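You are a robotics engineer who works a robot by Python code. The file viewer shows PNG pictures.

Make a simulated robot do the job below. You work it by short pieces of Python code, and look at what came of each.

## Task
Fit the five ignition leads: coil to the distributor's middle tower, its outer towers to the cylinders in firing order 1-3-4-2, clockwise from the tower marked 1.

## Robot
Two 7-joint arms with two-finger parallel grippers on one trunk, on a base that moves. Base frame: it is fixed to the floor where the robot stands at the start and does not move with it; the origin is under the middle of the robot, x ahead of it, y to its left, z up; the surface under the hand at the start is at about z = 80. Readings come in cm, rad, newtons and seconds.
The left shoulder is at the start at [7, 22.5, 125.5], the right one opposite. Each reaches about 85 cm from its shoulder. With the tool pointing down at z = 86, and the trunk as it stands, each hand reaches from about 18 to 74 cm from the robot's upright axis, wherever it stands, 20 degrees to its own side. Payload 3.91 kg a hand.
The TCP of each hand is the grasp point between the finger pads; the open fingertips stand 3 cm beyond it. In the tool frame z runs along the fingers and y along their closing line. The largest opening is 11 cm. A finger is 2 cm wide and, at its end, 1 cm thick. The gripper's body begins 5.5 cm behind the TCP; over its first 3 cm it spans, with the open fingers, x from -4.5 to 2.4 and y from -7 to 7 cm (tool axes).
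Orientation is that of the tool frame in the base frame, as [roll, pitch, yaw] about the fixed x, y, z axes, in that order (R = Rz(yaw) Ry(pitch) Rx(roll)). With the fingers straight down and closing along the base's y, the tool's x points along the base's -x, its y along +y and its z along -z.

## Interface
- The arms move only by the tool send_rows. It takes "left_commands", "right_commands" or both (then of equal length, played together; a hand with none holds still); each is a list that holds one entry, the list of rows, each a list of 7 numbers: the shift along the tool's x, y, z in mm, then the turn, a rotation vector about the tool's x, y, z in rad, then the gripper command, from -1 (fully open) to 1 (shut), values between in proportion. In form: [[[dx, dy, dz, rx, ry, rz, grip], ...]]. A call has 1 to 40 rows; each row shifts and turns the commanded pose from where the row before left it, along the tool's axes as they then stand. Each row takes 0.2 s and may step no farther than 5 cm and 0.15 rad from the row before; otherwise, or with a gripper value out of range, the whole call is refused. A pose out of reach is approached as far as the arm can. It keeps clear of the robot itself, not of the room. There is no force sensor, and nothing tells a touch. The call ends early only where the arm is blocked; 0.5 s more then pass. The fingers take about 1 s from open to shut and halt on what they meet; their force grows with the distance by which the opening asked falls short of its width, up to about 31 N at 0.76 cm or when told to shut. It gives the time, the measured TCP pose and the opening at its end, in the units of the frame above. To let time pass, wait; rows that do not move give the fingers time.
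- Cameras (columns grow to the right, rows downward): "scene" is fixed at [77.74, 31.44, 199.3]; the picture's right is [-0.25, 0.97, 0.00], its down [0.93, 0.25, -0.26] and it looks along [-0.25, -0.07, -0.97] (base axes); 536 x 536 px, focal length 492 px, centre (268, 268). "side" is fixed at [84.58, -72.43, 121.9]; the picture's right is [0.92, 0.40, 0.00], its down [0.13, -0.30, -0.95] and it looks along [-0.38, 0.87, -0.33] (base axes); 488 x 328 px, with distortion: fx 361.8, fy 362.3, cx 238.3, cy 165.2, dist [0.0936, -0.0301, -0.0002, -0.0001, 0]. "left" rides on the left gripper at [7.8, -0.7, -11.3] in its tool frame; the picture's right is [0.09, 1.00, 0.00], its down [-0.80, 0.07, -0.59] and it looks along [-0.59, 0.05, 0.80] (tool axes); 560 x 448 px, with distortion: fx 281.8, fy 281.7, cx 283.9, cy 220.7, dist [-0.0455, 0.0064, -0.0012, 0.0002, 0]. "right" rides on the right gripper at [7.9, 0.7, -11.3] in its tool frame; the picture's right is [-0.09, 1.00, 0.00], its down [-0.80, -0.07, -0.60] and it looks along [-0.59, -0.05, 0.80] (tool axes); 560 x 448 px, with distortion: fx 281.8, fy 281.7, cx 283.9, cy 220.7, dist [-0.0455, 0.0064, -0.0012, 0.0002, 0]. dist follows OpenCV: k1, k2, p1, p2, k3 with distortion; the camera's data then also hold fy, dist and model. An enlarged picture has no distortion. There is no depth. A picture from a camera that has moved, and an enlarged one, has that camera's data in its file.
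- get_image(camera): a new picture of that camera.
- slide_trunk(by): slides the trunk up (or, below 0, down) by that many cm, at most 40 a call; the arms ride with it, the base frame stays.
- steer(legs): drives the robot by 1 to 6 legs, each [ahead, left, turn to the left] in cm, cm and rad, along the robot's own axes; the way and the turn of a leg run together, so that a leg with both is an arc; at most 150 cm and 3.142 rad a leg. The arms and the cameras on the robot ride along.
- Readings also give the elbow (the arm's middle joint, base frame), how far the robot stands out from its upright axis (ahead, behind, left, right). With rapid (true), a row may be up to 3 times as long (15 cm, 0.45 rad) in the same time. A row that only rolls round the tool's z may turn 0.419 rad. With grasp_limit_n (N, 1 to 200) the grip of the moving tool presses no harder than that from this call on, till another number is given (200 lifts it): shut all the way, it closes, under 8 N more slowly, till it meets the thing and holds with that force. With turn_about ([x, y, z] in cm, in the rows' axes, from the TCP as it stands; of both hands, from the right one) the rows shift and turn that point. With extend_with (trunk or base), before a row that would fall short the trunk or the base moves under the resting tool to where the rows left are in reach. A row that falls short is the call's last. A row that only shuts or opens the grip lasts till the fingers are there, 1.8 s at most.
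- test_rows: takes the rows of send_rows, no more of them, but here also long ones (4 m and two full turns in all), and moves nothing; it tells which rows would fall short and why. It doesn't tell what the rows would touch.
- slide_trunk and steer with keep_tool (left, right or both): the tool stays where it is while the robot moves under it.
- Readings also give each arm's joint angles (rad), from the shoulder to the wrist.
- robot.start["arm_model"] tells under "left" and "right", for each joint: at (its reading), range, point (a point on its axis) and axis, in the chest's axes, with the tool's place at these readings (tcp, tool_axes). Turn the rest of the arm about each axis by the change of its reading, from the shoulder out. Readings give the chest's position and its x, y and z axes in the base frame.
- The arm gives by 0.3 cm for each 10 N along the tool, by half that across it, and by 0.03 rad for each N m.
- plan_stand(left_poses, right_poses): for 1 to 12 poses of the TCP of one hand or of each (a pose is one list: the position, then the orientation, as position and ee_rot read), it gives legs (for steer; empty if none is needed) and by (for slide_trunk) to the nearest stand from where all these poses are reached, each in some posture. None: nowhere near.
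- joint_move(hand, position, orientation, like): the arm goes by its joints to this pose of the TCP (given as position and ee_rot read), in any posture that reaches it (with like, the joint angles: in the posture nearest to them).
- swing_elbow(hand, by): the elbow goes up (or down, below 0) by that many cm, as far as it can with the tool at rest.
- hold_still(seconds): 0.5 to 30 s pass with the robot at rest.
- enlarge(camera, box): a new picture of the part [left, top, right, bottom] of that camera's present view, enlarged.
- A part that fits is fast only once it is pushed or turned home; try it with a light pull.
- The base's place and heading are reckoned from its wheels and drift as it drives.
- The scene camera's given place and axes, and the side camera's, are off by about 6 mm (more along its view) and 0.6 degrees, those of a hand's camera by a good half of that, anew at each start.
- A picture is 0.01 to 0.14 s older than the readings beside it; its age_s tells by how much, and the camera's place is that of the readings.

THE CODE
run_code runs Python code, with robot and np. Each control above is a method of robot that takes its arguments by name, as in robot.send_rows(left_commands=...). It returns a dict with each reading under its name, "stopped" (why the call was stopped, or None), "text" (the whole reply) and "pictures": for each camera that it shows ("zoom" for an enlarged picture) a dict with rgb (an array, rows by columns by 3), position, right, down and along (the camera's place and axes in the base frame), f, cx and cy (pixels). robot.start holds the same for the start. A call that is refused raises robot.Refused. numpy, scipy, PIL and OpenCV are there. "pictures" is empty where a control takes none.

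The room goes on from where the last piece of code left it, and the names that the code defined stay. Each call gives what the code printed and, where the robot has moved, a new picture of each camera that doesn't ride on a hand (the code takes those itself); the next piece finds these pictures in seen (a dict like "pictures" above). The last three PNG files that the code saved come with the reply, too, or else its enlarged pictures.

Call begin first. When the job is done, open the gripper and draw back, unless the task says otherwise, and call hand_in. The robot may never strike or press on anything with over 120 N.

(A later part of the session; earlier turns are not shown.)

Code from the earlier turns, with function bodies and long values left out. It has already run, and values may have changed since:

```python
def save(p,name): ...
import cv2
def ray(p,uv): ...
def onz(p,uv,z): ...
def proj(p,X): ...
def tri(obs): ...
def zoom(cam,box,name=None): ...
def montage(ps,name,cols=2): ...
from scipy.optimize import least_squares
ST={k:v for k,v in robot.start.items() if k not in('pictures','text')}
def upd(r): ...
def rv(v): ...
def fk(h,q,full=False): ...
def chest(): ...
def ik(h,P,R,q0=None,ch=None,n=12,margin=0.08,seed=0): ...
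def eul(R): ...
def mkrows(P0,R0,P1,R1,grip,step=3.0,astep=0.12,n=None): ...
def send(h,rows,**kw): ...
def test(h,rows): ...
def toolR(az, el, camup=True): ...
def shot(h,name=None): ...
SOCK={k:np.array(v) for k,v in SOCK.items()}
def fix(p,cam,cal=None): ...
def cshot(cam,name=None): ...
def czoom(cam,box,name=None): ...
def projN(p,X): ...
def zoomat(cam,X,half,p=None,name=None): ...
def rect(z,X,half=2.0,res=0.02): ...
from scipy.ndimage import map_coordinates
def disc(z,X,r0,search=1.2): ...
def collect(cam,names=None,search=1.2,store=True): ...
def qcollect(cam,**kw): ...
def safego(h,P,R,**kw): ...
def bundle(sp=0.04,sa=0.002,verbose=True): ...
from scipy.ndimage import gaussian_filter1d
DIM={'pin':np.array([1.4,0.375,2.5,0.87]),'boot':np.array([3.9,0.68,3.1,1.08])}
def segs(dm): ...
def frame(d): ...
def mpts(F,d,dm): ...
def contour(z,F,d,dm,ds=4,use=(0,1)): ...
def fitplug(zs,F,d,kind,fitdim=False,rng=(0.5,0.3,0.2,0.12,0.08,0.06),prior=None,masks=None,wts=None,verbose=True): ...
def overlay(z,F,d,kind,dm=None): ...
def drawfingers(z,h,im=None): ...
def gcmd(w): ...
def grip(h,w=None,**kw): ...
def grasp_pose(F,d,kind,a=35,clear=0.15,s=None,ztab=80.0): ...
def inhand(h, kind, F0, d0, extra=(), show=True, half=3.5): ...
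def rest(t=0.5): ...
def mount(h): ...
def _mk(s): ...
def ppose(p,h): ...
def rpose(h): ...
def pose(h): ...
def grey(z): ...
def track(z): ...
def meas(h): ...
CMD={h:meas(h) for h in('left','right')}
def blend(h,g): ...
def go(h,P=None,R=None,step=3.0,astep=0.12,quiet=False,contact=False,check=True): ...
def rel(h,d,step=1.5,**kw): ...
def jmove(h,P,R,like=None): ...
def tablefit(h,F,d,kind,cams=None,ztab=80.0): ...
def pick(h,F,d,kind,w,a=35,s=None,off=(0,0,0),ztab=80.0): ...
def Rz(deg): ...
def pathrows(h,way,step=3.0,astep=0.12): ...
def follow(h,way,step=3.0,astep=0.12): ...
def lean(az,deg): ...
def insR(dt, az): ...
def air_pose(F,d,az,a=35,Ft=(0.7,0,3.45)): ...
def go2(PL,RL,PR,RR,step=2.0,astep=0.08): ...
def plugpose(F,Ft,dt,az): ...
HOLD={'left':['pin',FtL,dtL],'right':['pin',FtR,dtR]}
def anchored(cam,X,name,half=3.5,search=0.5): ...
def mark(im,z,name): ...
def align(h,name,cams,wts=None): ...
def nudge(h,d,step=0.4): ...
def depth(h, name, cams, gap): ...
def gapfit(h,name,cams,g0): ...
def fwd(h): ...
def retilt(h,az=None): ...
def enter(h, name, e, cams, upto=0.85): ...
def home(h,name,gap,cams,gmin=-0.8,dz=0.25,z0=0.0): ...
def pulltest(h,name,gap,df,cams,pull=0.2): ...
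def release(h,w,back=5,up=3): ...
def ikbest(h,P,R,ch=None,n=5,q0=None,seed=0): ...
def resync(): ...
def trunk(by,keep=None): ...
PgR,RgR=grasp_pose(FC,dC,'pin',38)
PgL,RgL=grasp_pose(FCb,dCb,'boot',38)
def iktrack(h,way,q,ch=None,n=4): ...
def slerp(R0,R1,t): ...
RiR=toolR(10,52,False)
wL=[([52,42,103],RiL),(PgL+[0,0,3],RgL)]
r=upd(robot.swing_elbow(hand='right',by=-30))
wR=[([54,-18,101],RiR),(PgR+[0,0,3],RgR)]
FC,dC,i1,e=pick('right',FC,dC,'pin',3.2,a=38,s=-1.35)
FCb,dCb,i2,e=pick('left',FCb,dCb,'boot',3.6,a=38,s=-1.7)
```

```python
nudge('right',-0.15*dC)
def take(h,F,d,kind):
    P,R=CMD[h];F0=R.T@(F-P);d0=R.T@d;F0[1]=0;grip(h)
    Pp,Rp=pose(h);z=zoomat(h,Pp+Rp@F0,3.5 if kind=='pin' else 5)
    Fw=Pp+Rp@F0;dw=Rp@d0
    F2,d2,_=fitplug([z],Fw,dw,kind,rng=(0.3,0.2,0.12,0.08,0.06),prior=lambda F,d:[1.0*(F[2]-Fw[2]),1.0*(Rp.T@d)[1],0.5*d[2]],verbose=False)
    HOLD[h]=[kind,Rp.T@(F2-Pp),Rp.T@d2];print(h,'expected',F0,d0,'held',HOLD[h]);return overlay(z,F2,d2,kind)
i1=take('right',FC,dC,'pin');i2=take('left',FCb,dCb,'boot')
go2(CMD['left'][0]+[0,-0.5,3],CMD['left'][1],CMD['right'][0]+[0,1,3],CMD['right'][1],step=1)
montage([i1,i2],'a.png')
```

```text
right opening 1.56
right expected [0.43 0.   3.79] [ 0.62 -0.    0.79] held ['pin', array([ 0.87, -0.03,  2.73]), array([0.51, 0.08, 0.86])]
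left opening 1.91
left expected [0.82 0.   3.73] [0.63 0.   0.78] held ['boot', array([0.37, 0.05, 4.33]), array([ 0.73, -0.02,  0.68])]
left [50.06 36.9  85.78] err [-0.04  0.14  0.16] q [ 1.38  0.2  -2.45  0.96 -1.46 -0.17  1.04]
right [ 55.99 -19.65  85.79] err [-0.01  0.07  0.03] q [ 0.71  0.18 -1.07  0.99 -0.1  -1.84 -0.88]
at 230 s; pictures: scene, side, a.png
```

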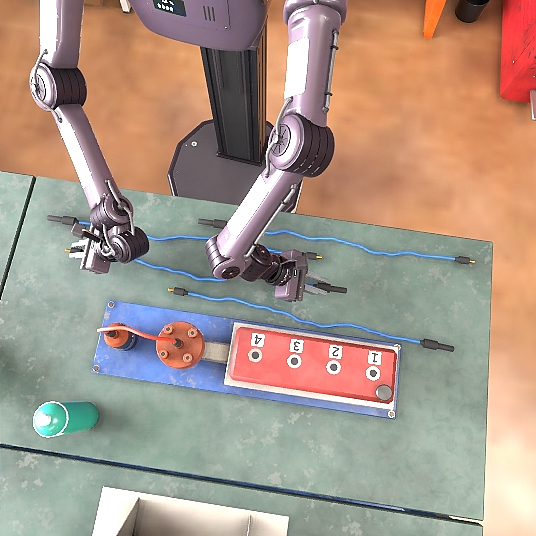

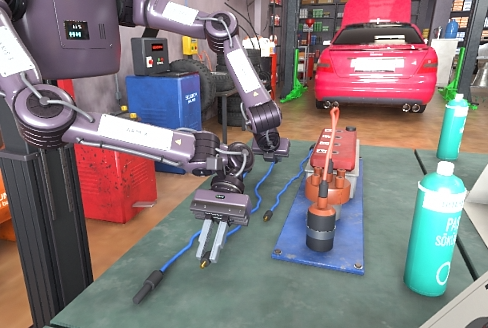

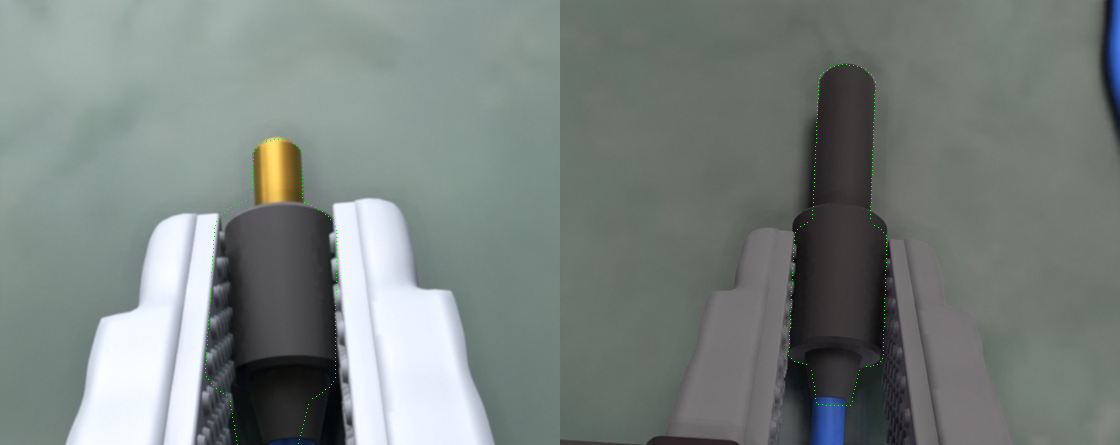

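```python
HOLD['right']=['pin',np.array([0.43,0,3.7]),np.array([0.616,0,0.788])];HOLD['left']=['boot',np.array([0.82,0,3.73]),np.array([0.62,0,0.785])]
def fitplug(zs,F,d,kind,fitdim=False,rng=(0.5,0.3,0.2,0.12,0.08,0.06),prior=None,masks=None,wts=None,verbose=True):
    F=np.array(F,float);d=np.array(d,float);d/=np.linalg.norm(d);dm=DIM[kind].copy()
    for R_ in rng:
        data=[]
        for zi,z in enumerate(zs):
            sc=z['f']/((F-z['position'])@z['along']);C=contour(z,F,d,dm,ds=max(1.5,sc*0.06));Hh,Ww=z['rgb'].shape[:2]
            C=[c for c in C if 4<c[3][0]<Ww-4 and 4<c[3][1]<Hh-4 and (masks is None or masks[zi] is None or masks[zi](c))]
            if not C: continue
            pt=np.array([c[3] for c in C]);n=np.array([c[4] for c in C]);w=max(2.5,R_*sc);ts=np.arange(-w-2,w+2.01,0.5)
            Q=pt[:,None]+ts[None,:,None]*n[:,None];img=np.sqrt(z['rgb'].astype(float))
            g=np.sqrt(sum(gaussian_filter1d(map_coordinates(img[...,c],[Q[...,1],Q[...,0]],order=1,mode='nearest'),2,axis=1,order=1)**2 for c in range(3)))
            g2=g*np.exp(-0.5*(ts/w)**2);k=g2.argmax(1);st=g[np.arange(len(k)),k];keep=(st>0.06)&(np.abs(ts[k])<w+1)
            data.append((z,np.array([c[0] for c in C])[keep],np.array([c[1] for c in C])[keep],np.array([c[2] for c in C])[keep],(pt+ts[k][:,None]*n)[keep],n[keep],sc/(1 if wts is None else wts[zi])))
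        e1,e2=frame(d);fs=max(0.02,R_/4)
        def unpack(x):
            dd=d+x[3]*e1+x[4]*e2;return F+x[:3],dd/np.linalg.norm(dd),(dm+x[5:9] if fitdim else dm)
        def raw(x):
            F2,d2,dm2=unpack(x);M=np.concatenate(mpts(F2,d2,dm2))
            return np.concatenate([((projN(z,M[i]*(1-w[:,None])+M[j]*w[:,None])-e)*n).sum(1)/sc for z,i,j,w,e,n,sc in data])
        def f(x):
            r=raw(x);r=np.sign(r)*fs*np.sqrt(np.log1p((r/fs)**2));F2,d2,_=unpack(x)
            return np.r_[r,x*0.01,np.ravel(prior(F2,d2)) if prior is not None else []]
        o=least_squares(f,np.zeros(9 if fitdim else 5),diff_step=None);res=raw(o.x);F,d,dm=unpack(o.x)
    if verbose: print(kind,'F',F,'d',np.round(d,3).tolist(),'med res %.3f'%np.median(np.abs(res)),[len(a[1]) for a in data])
    return F,d,dm
def fingermask(z,h,P,R):
    if z['cam']==h: return lambda c: c[5]==0 or (abs(c[4][0])<0.6)
    o=ST[h+'_opening']/2;H=[]
    for s in(-1,1):
        for z0,z1,t in((0,3.05,1.05),(-5.5,0.3,1.7)):
            pts=np.array([P+R@[x,s*y,zz] for x in(-1.05,1.05) for y in(o,o+t) for zz in(z0,z1)])
            if (R[:,1]*s)@(z['position']-P)>0: H.append(cv2.convexHull(projN(z,pts).astype(np.float32)))
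    return lambda c: all(cv2.pointPolygonTest(hh,(float(c[3][0]),float(c[3][1])),True)<-3 for hh in H)
def heldfit(h,zs,Pp,Rp,wp=0.25,rng=(0.3,0.2,0.12,0.08,0.06)):
    kind,Ft,dt=HOLD[h];F0=Pp+Rp@Ft;d0=Rp@dt
    F,d,_=fitplug(zs,F0,d0,kind,rng=rng,masks=[fingermask(z,h,Pp,Rp) for z in zs],prior=lambda F,d:np.r_[wp*(F-F0),2*wp*(d-d0),3*(Rp.T@d)[1]],verbose=False)
    return F,d
def refit(h,cams,store=True,rng=(0.4,0.3,0.2,0.12,0.08,0.06)):
    kind,Ft,dt=HOLD[h];Pp,Rp=pose(h);X=Pp+Rp@(Ft+dt*(0 if kind=='pin' else 1));zs=[z for z in[zoomat(c,X,3.5 if kind=='pin' else 5) for c in cams] if z is not None]
    # shift the hand camera by the difference between the commanded pose and its noisy pose
    Pc,Rc_=CMD[h];Pm=(Pc+Pp)/2;zs[0]['position']=zs[0]['position']+Pm-Pp
    F,d=heldfit(h,zs,Pm,Rp,rng=rng);Ft2,dt2=Rp.T@(F-Pm),Rp.T@d
    print(h,'held',Ft2,np.round(dt2,3).tolist(),'a %.1f'%np.degrees(np.arctan2(dt2[0],dt2[2])),'was',Ft)
    if store: dt2[1]=0;HOLD[h]=[kind,Ft2,dt2/np.linalg.norm(dt2)]
    return [overlay(z,F,d,kind) for z in zs]
i1=refit('right',['right','side']);i2=refit('left',['left','scene'])
montage(i1+i2,'a.png')
PL,RL=plugpose([54,48,100],*HOLD['left'][1:],-25);PR,RR=plugpose([56,-8,98],*HOLD['right'][1:],15)
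print(PL,PR)
go2(PL,RL,PR,RR)
```

```text
right held [ 0.39 -0.01  3.75] [0.612, 0.006, 0.791] a 37.8 was [0.43 0.   3.7 ]
left held [0.82 0.01 3.89] [0.601, -0.013, 0.799] a 37.0 was [0.82 0.   3.73]
[ 52.47  48.7  103.61] [ 54.07  -8.51 101.21]
left [ 52.47  48.7  103.61] err [-0.05  0.09 -0.09] q [ 1.8   1.56 -1.98  1.59 -0.78  0.23  1.24]
right [ 54.07  -8.51 101.21] err [0.03 0.04 0.02] q [ 0.1  -0.05 -0.39  1.97  0.53 -1.4  -0.42]
at 236 s; pictures: scene, side, a.png
```

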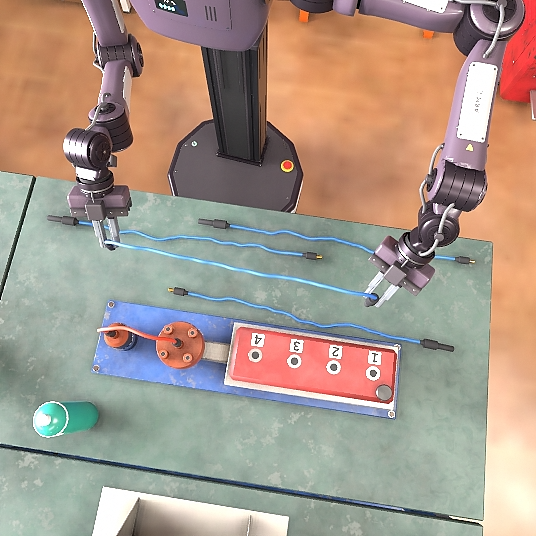

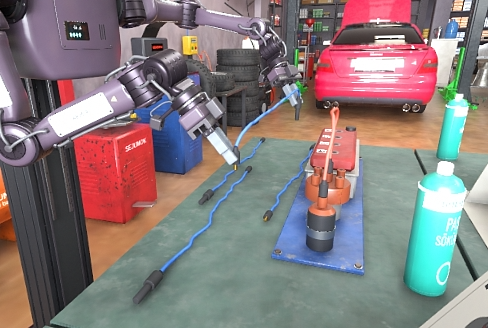

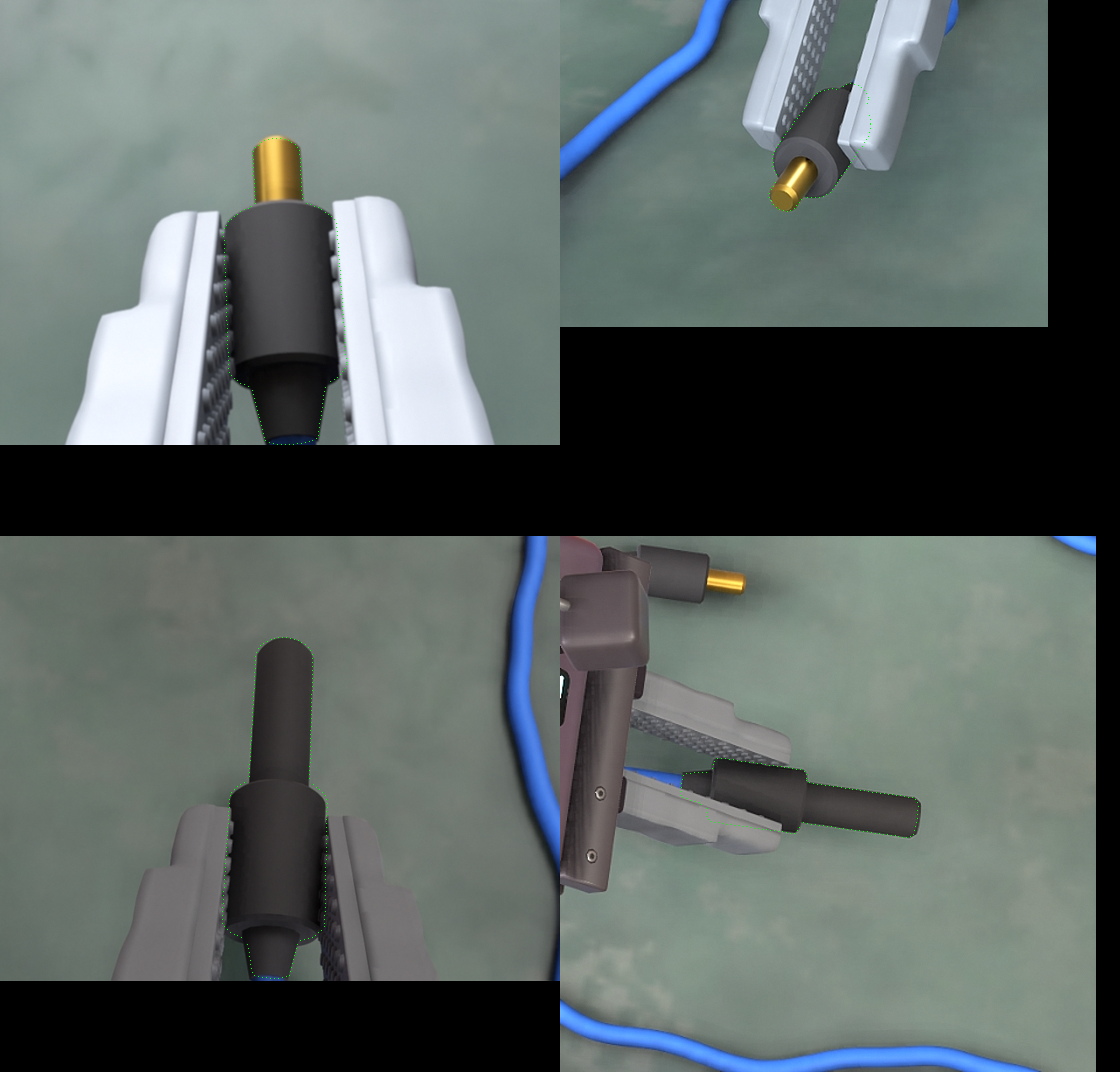

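```python
PL,RL=plugpose([55,46,101],*HOLD['left'][1:],-25);PR,RR=plugpose([58,-2,100],*HOLD['right'][1:],15)
go2(PL,RL,PR,RR)
r=upd(robot.swing_elbow(hand='right',by=25));print(ST['right_joint angles'],ST['right_elbow']);resync()
trunk(-6,'both')
PL,RL=plugpose([57,51.5,101],*HOLD['left'][1:],-25);PR,RR=plugpose([60,12,99],*HOLD['right'][1:],12)
go2(PL,RL,PR,RR);print(ST['right_elbow'],ST['left_elbow'])
i1=refit('right',['right','side']);i2=refit('left',['left','side'])
montage(i1+i2,'a.png')
```

```text
left [ 53.47  46.7  104.61] err [ 0.12  0.01 -0.09] q [ 1.8   1.53 -1.96  1.63 -0.79  0.2   1.3 ]
right [ 56.07  -2.51 103.21] err [-0.01 -0.07 -0.1 ] q [ 0.28 -0.02 -0.58  1.84  0.61 -1.44 -0.28]
[0.63, 0.241, -0.578, 1.733, -1.332, -1.237, 1.731] [25.65, -28.42, 107.65]
chest [0.43, 0.29, 126.95] [array([ 53.65,  46.76, 104.6 ]), array([ 56.11,  -2.59, 102.97])]
left [ 55.47  52.2  104.61] err [-0.1  -0.11  0.08] q [ 1.88  1.46 -1.94  1.4  -0.92  0.33  1.18]
right [ 58.05  11.59 102.21] err [-0.06 -0.11  0.21] q [ 0.78 -0.09 -0.75  1.42 -0.9  -1.43  1.49]
[28.9, -18.46, 107.02] [12.37, 51.95, 127.71]
right held [ 0.4  -0.02  3.62] [0.62, -0.004, 0.784] a 38.4 was [ 0.39 -0.01  3.75]
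left held [0.75 0.01 3.89] [0.624, -0.001, 0.782] a 38.6 was [0.82 0.01 3.89]
at 249 s; pictures: scene, side, a.png
```

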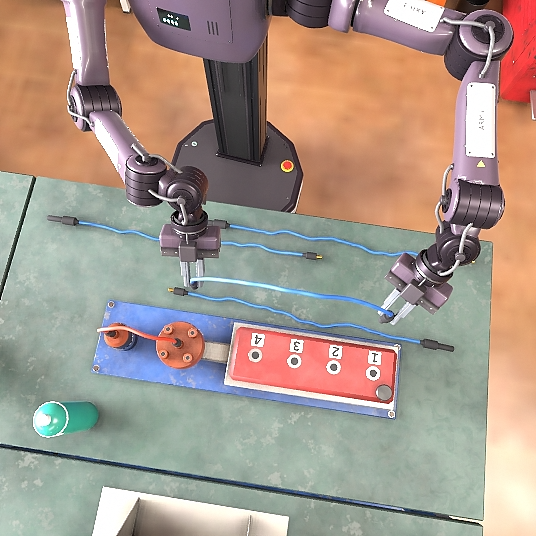

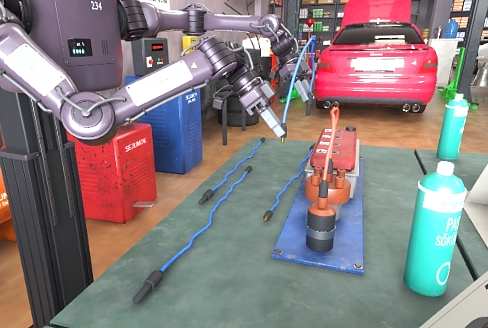

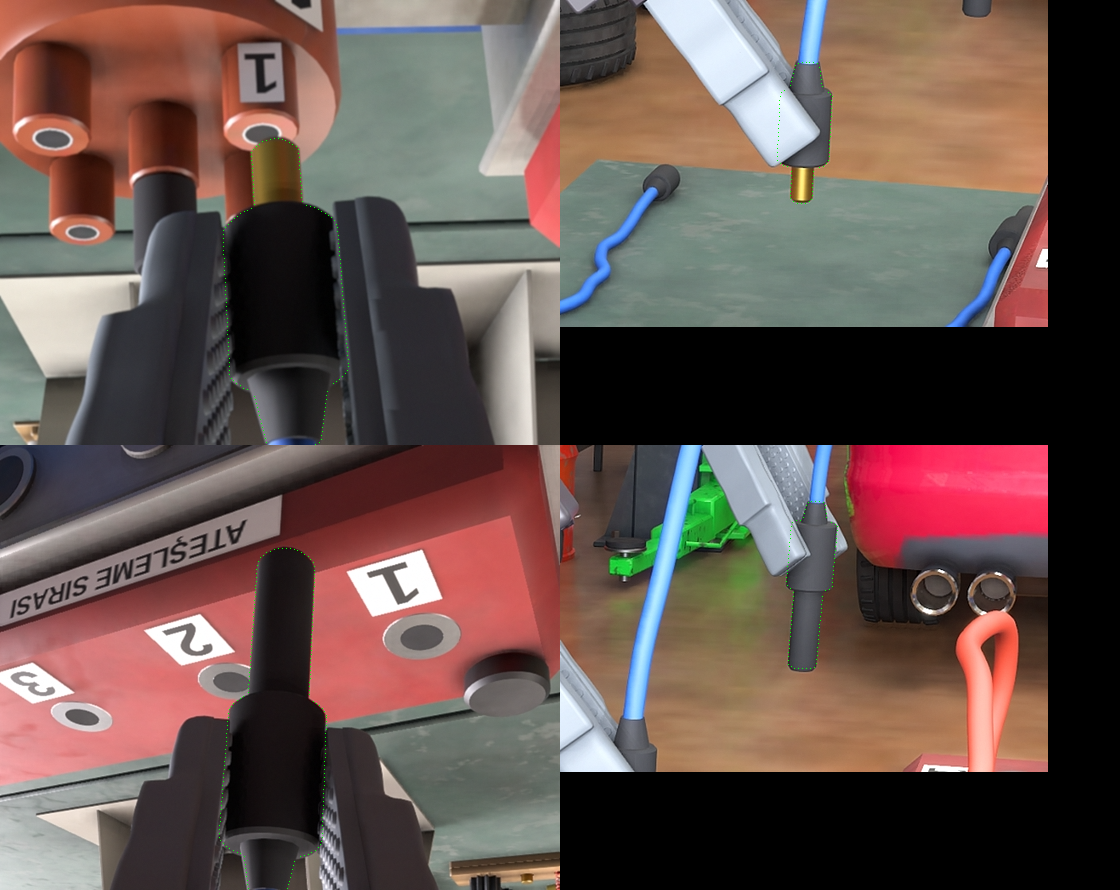

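```python
def align(h,name,cams,wp=0.25):
    kind,Ft,dt=HOLD[h];L=DIM[kind][0];P,R=CMD[h];F=P+R@Ft;d=R@dt
    zs=[anchored(c,F+d*L*0.5,name,3.5 if kind=='pin' else 5) for c in cams];zs=[z for z in zs if z is not None]
    zh=zs[0];Pp,Rp=ppose(zh,h);Pp=Pp+zh['shift'];F0=Pp+Rp@Ft;d0=Rp@dt
    F,d=heldfit(h,zs,Pp,Rp,wp)
    tip=F+L*d;print(h,name,'tip-socket',tip-SOCK[name],'tilt deg',np.degrees(d[:2]),'| hand-cam only',F0+L*d0-SOCK[name],'| cmd',P+R@(Ft+L*dt)-SOCK[name],'| in hand',Rp.T@(F-Pp),Rp.T@d)
    return tip-SOCK[name],d,[mark(overlay(z,F,d,kind),z,name) for z in zs]
PL,RL=plugpose(SOCK['c1']+[0,0,7],*HOLD['left'][1:],-25);PR,RR=plugpose(SOCK['t1']+[0,0,5],*HOLD['right'][1:],12)
go2(PL,RL,PR,RR)
go2(PL-[0,0,1.5],RL,PR-[0,0,2.7],RR,step=1);rest()
e,d,i1=align('right','t1',['right','side'])
montage(i1,'a.png')
```

```text
left [ 65.73  53.69 102.76] err [ 0.12 -0.    0.24] q [ 1.69  1.05 -1.94  0.84 -0.76  0.57  1.19]
right [ 66.9   12.73 100.25] err [-0.12  0.11  0.09] q [ 1.02 -0.14 -0.88  0.98 -0.67 -1.12  1.35]
left [ 65.73  53.69 101.26] err [-0.2  -0.06  0.07] q [ 1.64  1.06 -1.93  0.85 -0.73  0.56  1.19]
right [66.9  12.73 97.55] err [-0.07 -0.1   0.03] q [ 1.02 -0.13 -0.95  0.95 -0.63 -1.06  1.38]
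   right disc shift [-0.    0.1   0.02] r 0.43 e 0.004 
   side disc shift [0. 0. 0.] r 0.42 e 0.021 
right t1 tip-socket [-0.02  0.06  0.85] tilt deg [-0.35 -0.04] | hand-cam only [-0.12  0.04  0.96] | cmd [-0.04 -0.05  0.91] | in hand [ 0.38 -0.02  3.77] [0.62 0.   0.78]
at 256 s; pictures: scene, side, a.png
```

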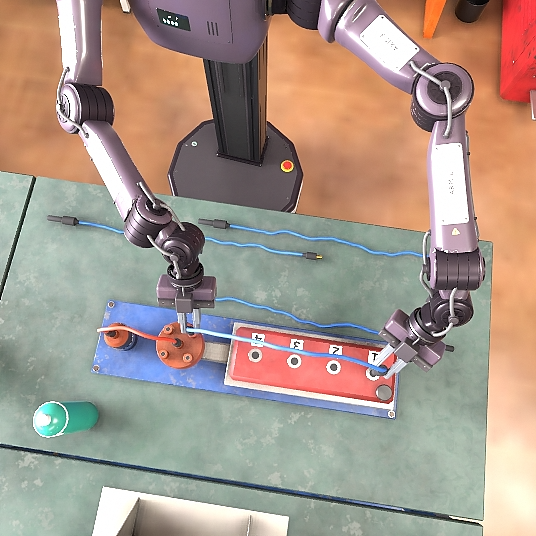

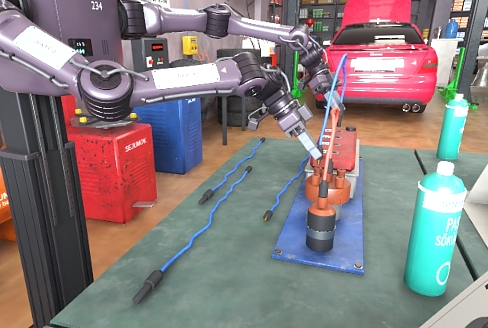

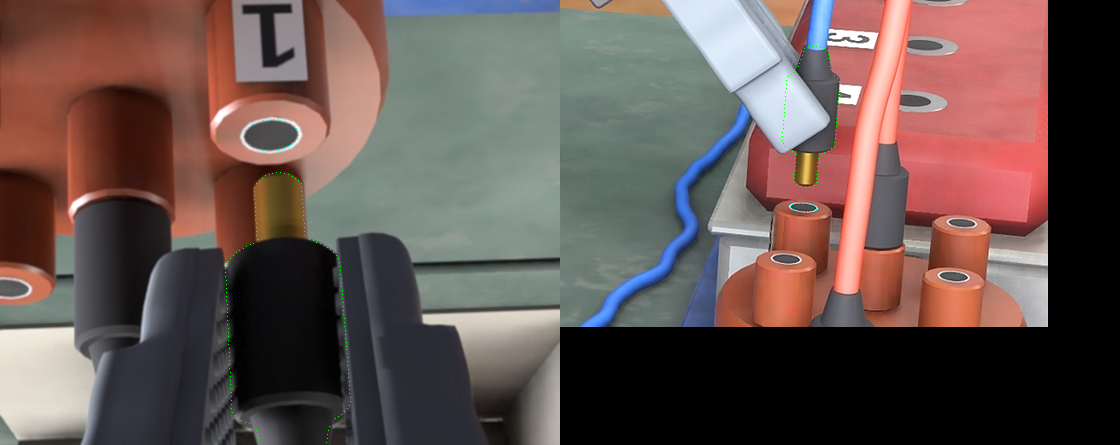

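```python
gap,i3=enter('right','t1',e,['right','side'])
if gap<0.9:
    gap,df,ims=home('right','t1',gap,['right','side'],z0=0.05);i3+=ims
montage(i3,'a.png')
```

```text
gap cmd 1.30 err [0.14 0.05 0.12]
gap cmd 1.05 err [-0.04  0.05  0.11]
gap cmd 0.85 err [-0.03 -0.02  0.18]
gap cmd 0.60 err [0.01 0.04 0.35] true gap 0.90 1.56
gap cmd 0.35 err [0.03 0.03 0.33] true gap 0.63 1.56
gap cmd 0.10 err [0.03 0.02 0.36] true gap 0.41 1.56
gap cmd -0.15 err [-0.14  0.01  0.57] true gap 0.37 1.56
gap cmd -0.40 err [-0.23 -0.07  0.78] true gap 0.33 1.56
gap cmd -0.65 err [-0.26 -0.    0.67] true gap -0.03 1.56
at 266 s; pictures: scene, side, a.png
```

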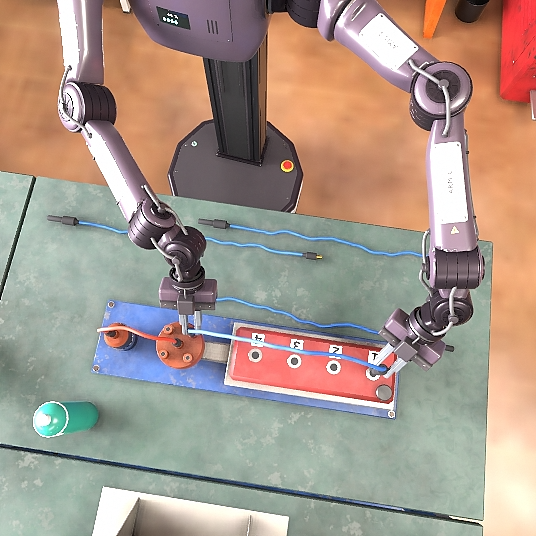

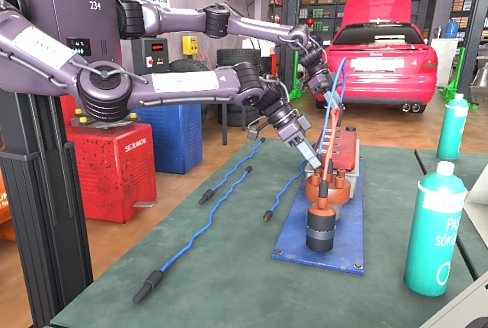

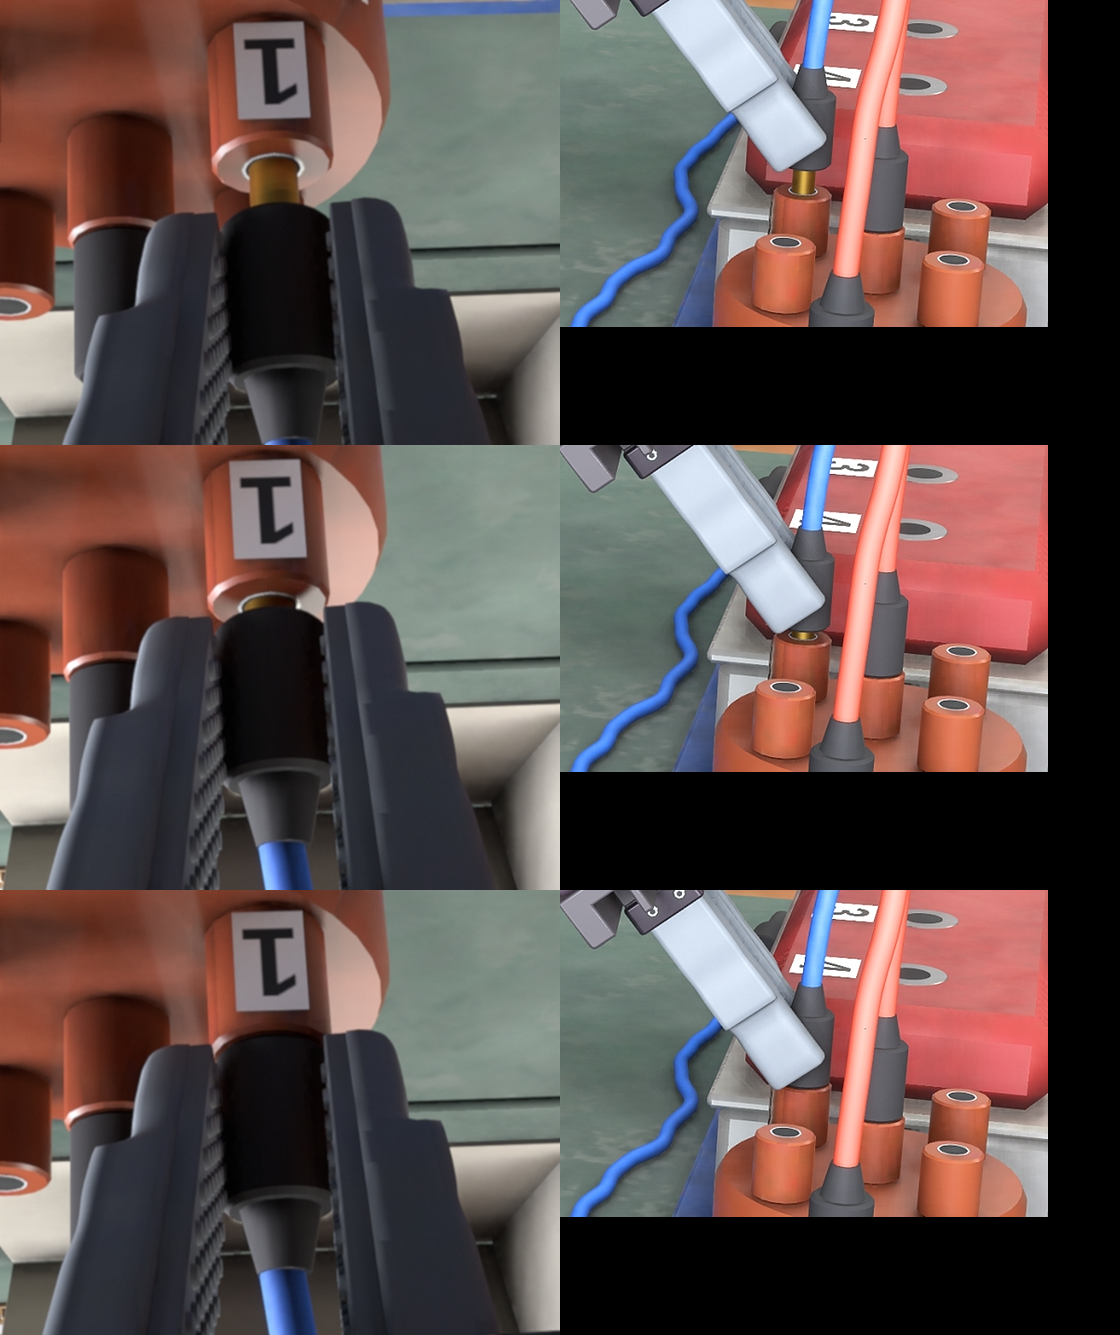

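```python
i1=pulltest('right','t1',gap,df,['right','side'])
release('right',3.0,8,4)
go('right',[54,4,104])
nudge('left',[0,0,-0.5])
e,d,i2=align('left','c1',['left','side','scene'])
montage(i1+i2,'a.png')
```

```text
pull [ 0.05  0.09 -0.21]
neutral [ 0.05  0.09 -0.01]
right opening 3.05
right cmd [59.04 10.97 99.34] err [ 0.02  0.02 -0.02] aerr [ 0.01 -0.02 -0.06] q [ 0.81 -0.02 -0.86  1.38 -0.81 -1.32  1.5 ] open 3.05
right cmd [ 54.   4. 104.] err [ 0.03 -0.13 -0.  ] aerr [ 0.01  0.01 -0.03] q [ 0.49 -0.11 -0.46  1.76 -1.1  -1.63  1.37] open 3.05
   left disc shift [-0.3   0.35 -0.53] r 0.78 e 0.093 BAD
   side disc shift [-0.02  0.    0.02] r 0.82 e 0.034 
   scene disc shift [ 0.03 -0.   -0.  ] r 0.83 e 0.070 BAD
left c1 tip-socket [-0.3  -0.09  0.94] tilt deg [ 0.28 -0.45] | hand-cam only [-0.38 -0.07  0.99] | cmd [-0.09 -0.05  1.14] | in hand [0.73 0.03 3.98] [ 0.62 -0.    0.78]
at 276 s; pictures: scene, side, a.png
```

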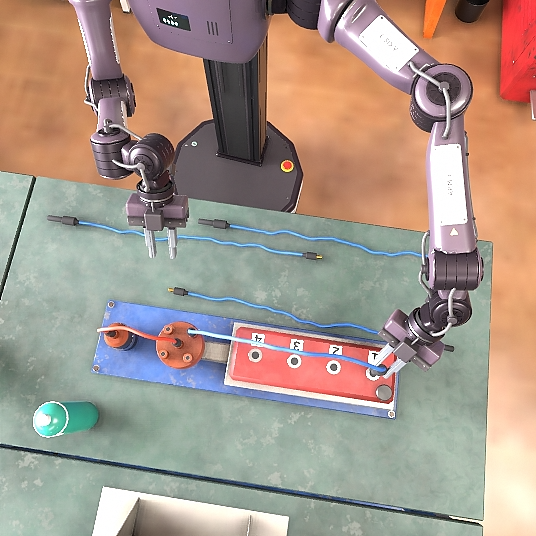

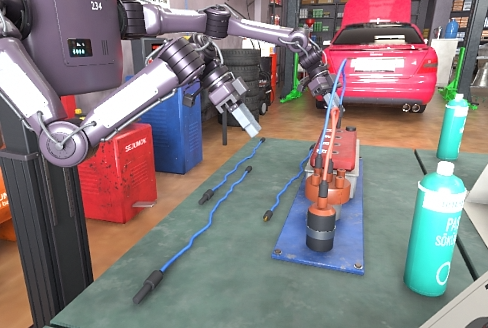

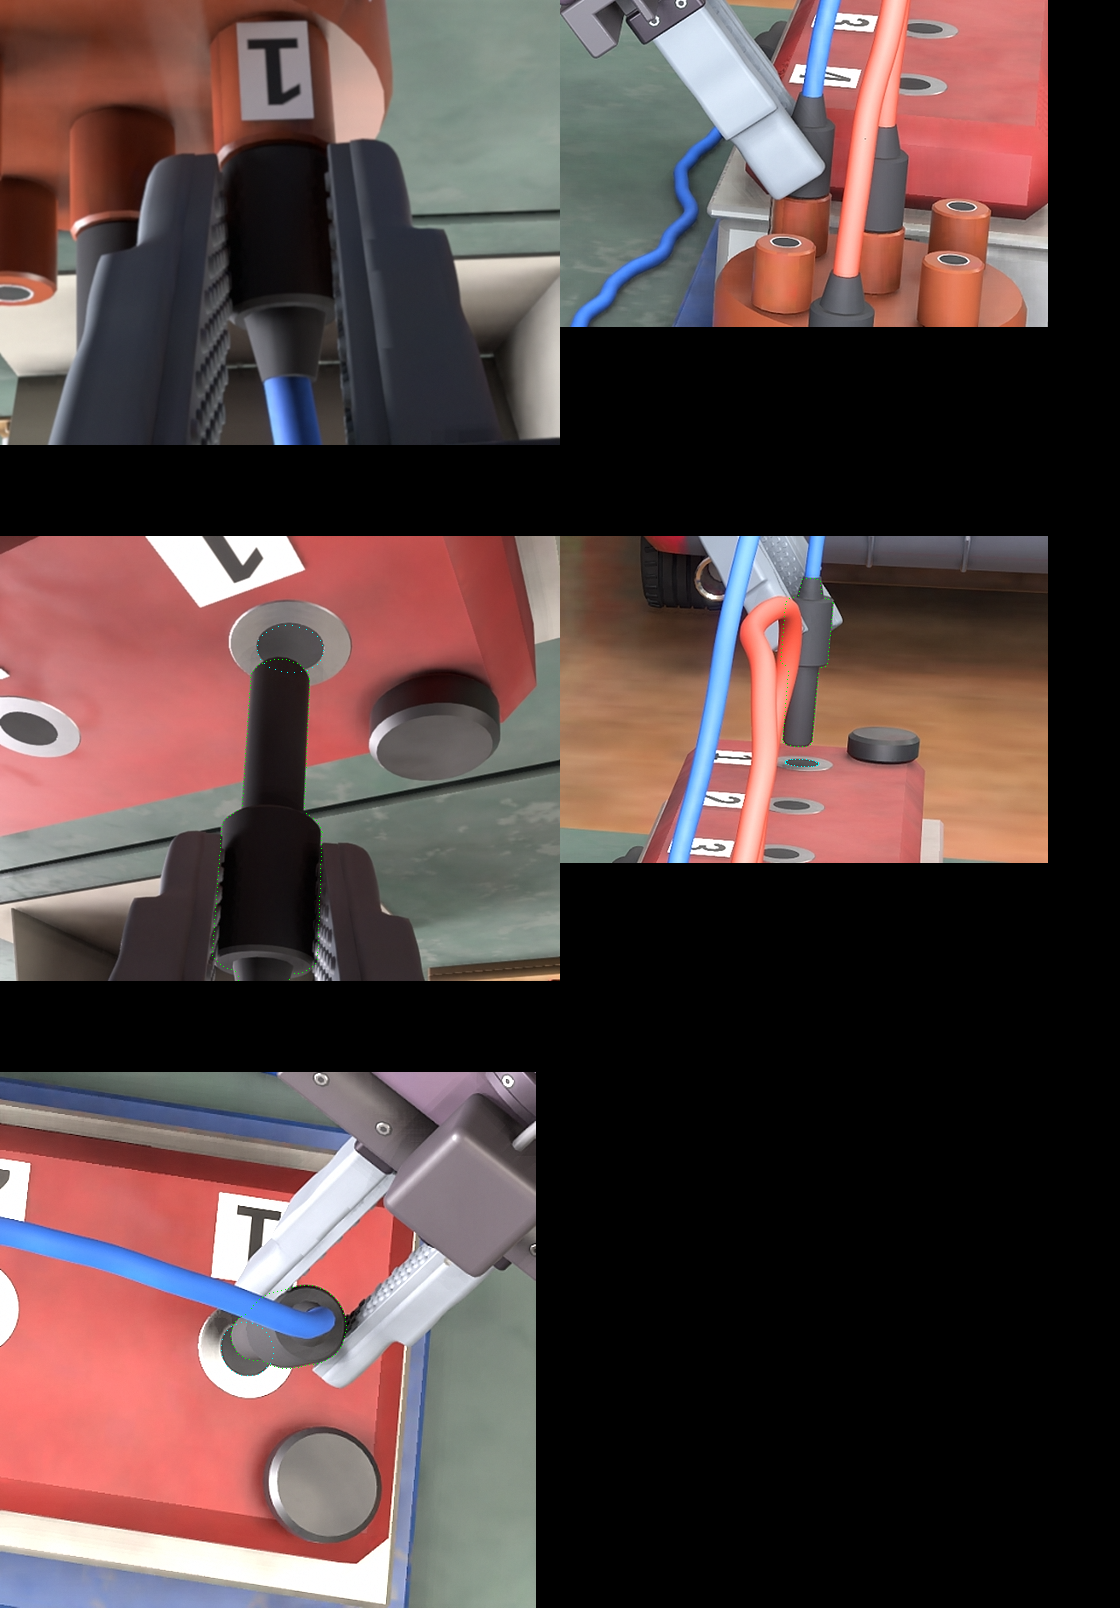

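```python
nudge('left',[-e[0],-e[1],0.8])
e,d,i2=align('left','c1',['left','side','scene'])
montage(i2[:2],'a.png')
```

```text
left disc shift [-0.02  0.03 -0.03] r 0.81 e 0.005 
   side disc shift [-0.02  0.    0.02] r 0.82 e 0.047 BAD
   scene disc shift [-0.09  0.49  0.1 ] r 0.74 e 0.158 BAD
left c1 tip-socket [ 0.17 -0.06  1.77] tilt deg [ 0.42 -0.46] | hand-cam only [ 0.18 -0.09  1.74] | cmd [0.21 0.04 1.94] | in hand [0.77 0.03 3.85] [ 0.62 -0.    0.79]
at 277 s; pictures: scene, side, a.png
```

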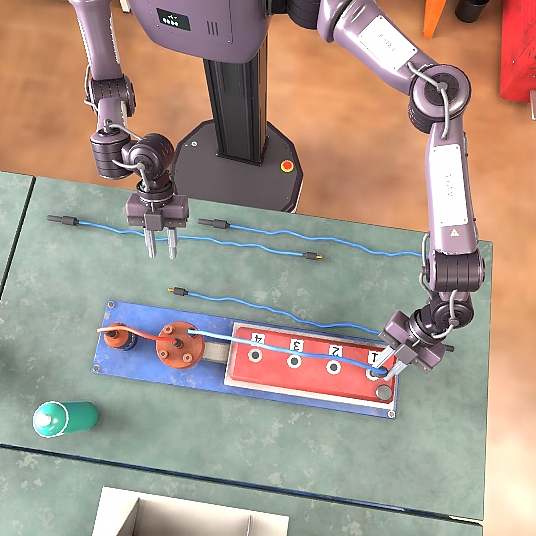

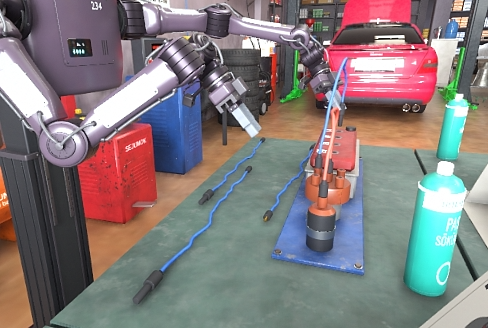

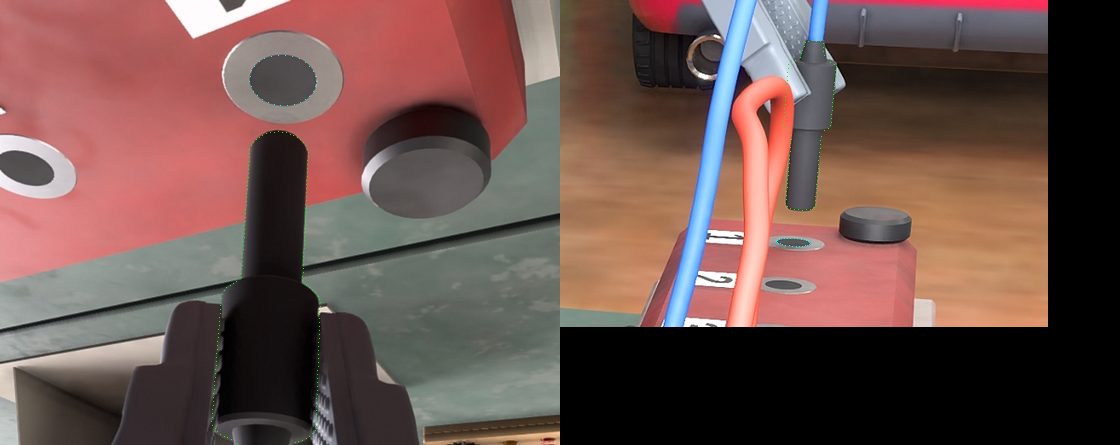

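```python
nudge('left',[-0.1,0.05,-0.4])
e,d,i2=align('left','c1',['left','side'])
nudge('left',[-e[0],-e[1],0.4-e[2]])
e,d,i3=align('left','c1',['left','side'])
montage(i2+i3,'a.png')
```

```text
left disc shift [-0. -0.  0.] r 0.81 e 0.006 
   side disc shift [-0.02  0.    0.01] r 0.82 e 0.041 BAD
left c1 tip-socket [-0.01  0.05  1.35] tilt deg [ 0.02 -0.08] | hand-cam only [-0.03  0.04  1.38] | cmd [0.11 0.09 1.54] | in hand [0.74 0.02 3.94] [0.63 0.   0.78]
   left disc shift [-0.29  0.22 -0.45] r 0.79 e 0.095 BAD
   side disc shift [-0.03  0.    0.02] r 0.83 e 0.031 
left c1 tip-socket [ 0.04 -0.1   0.49] tilt deg [ 0.1 -0.3] | hand-cam only [ 0.04 -0.11  0.51] | cmd [0.11 0.04 0.59] | in hand [0.77 0.02 3.9 ] [ 0.62 -0.    0.78]
at 280 s; pictures: scene, side, a.png
```

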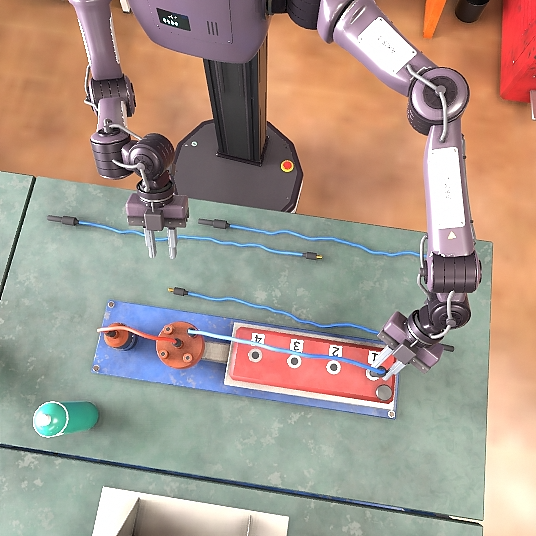

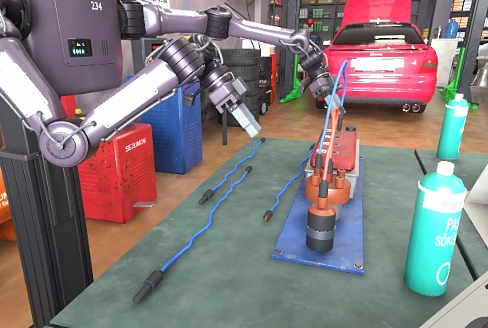

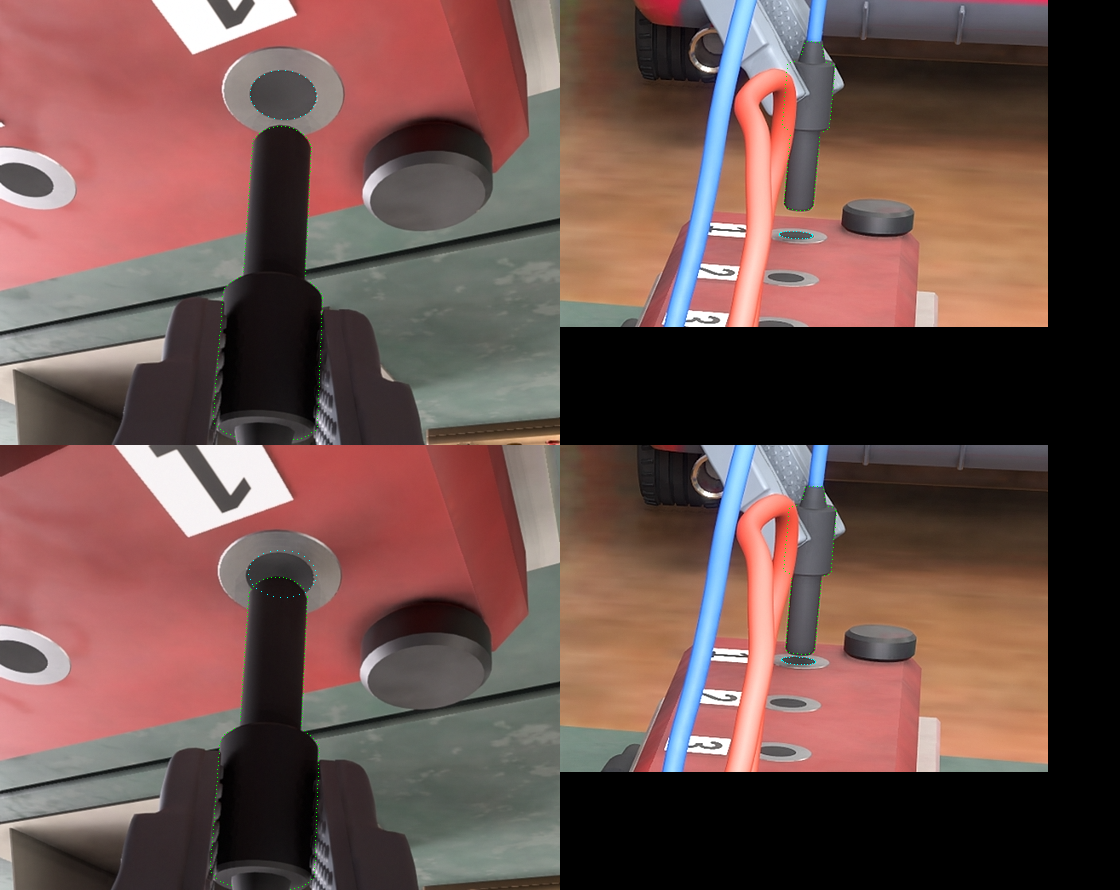

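```python
gap,i3=enter('left','c1',e*[0.5,0.5,1],['left','side'],upto=1.0)
montage(i3,'a.png')
```

```text
gap cmd 3.80 err [-0.05 -0.1  -0.11]
gap cmd 3.55 err [-0.01 -0.03  0.14]
gap cmd 2.91 err [-0.1  -0.05 -0.19]
gap cmd 2.27 err [-0.07 -0.15  0.05]
gap cmd 1.64 err [ 0.   -0.09  0.06]
gap cmd 1.00 err [-0.14 -0.11  0.55]
resisted
at 288 s; pictures: scene, side, a.png
```

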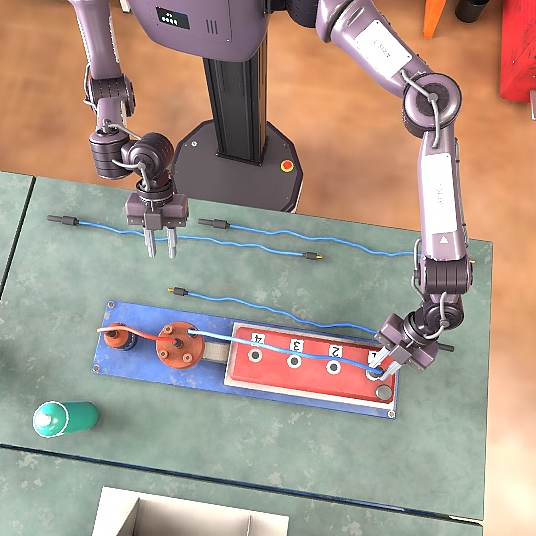

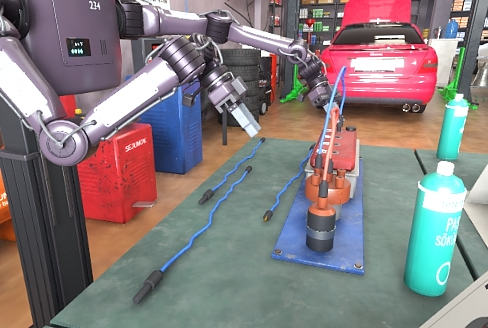

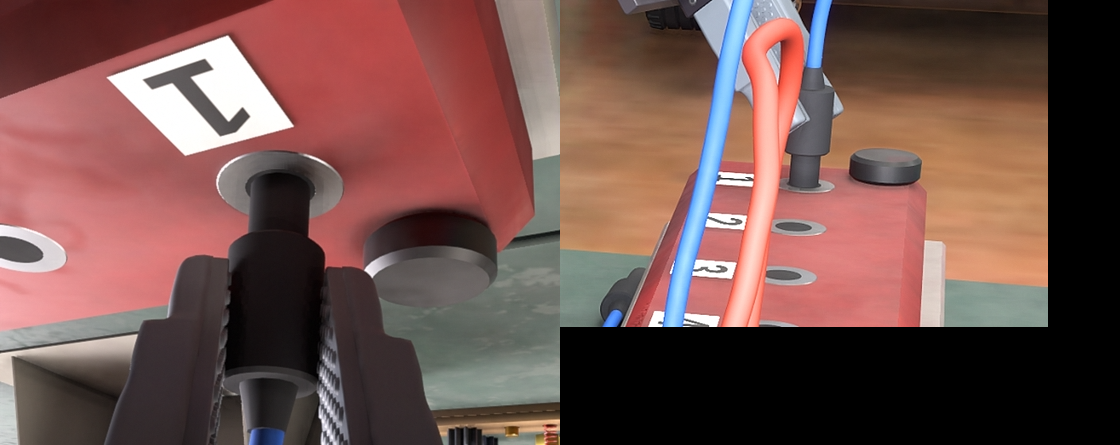

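```python
def pushon(h,name,gap,cams,n,dz=0.2,emax=1.2,f=0.06):
    ims=[];df=0;last=None
    for i in range(n):
        er=nudge(h,np.array([0,0,-dz])+f*fwd(h));df+=f;gap-=dz;tg=gap+er[2]
        print('gap cmd %.2f'%gap,'err',er,'true gap %.2f'%tg,ST[h+'_opening']);ims.append(gapfit(h,name,cams,gap))
        if er[2]>emax or (last is not None and last-tg>0.33): break
        last=tg
    return gap,df,sum(ims[-3:],[])
nudge('left',0.12*fwd('left'))
gap,df,ims=pushon('left','c1',gap,['left','side'],3);df+=0.12
montage(ims,'a.png')
```

```text
gap cmd 0.80 err [-0.26 -0.06  0.64] true gap 1.44 1.91
gap cmd 0.60 err [-0.23  0.03  0.44] true gap 1.04 1.91
at 290 s; pictures: scene, side, a.png
```

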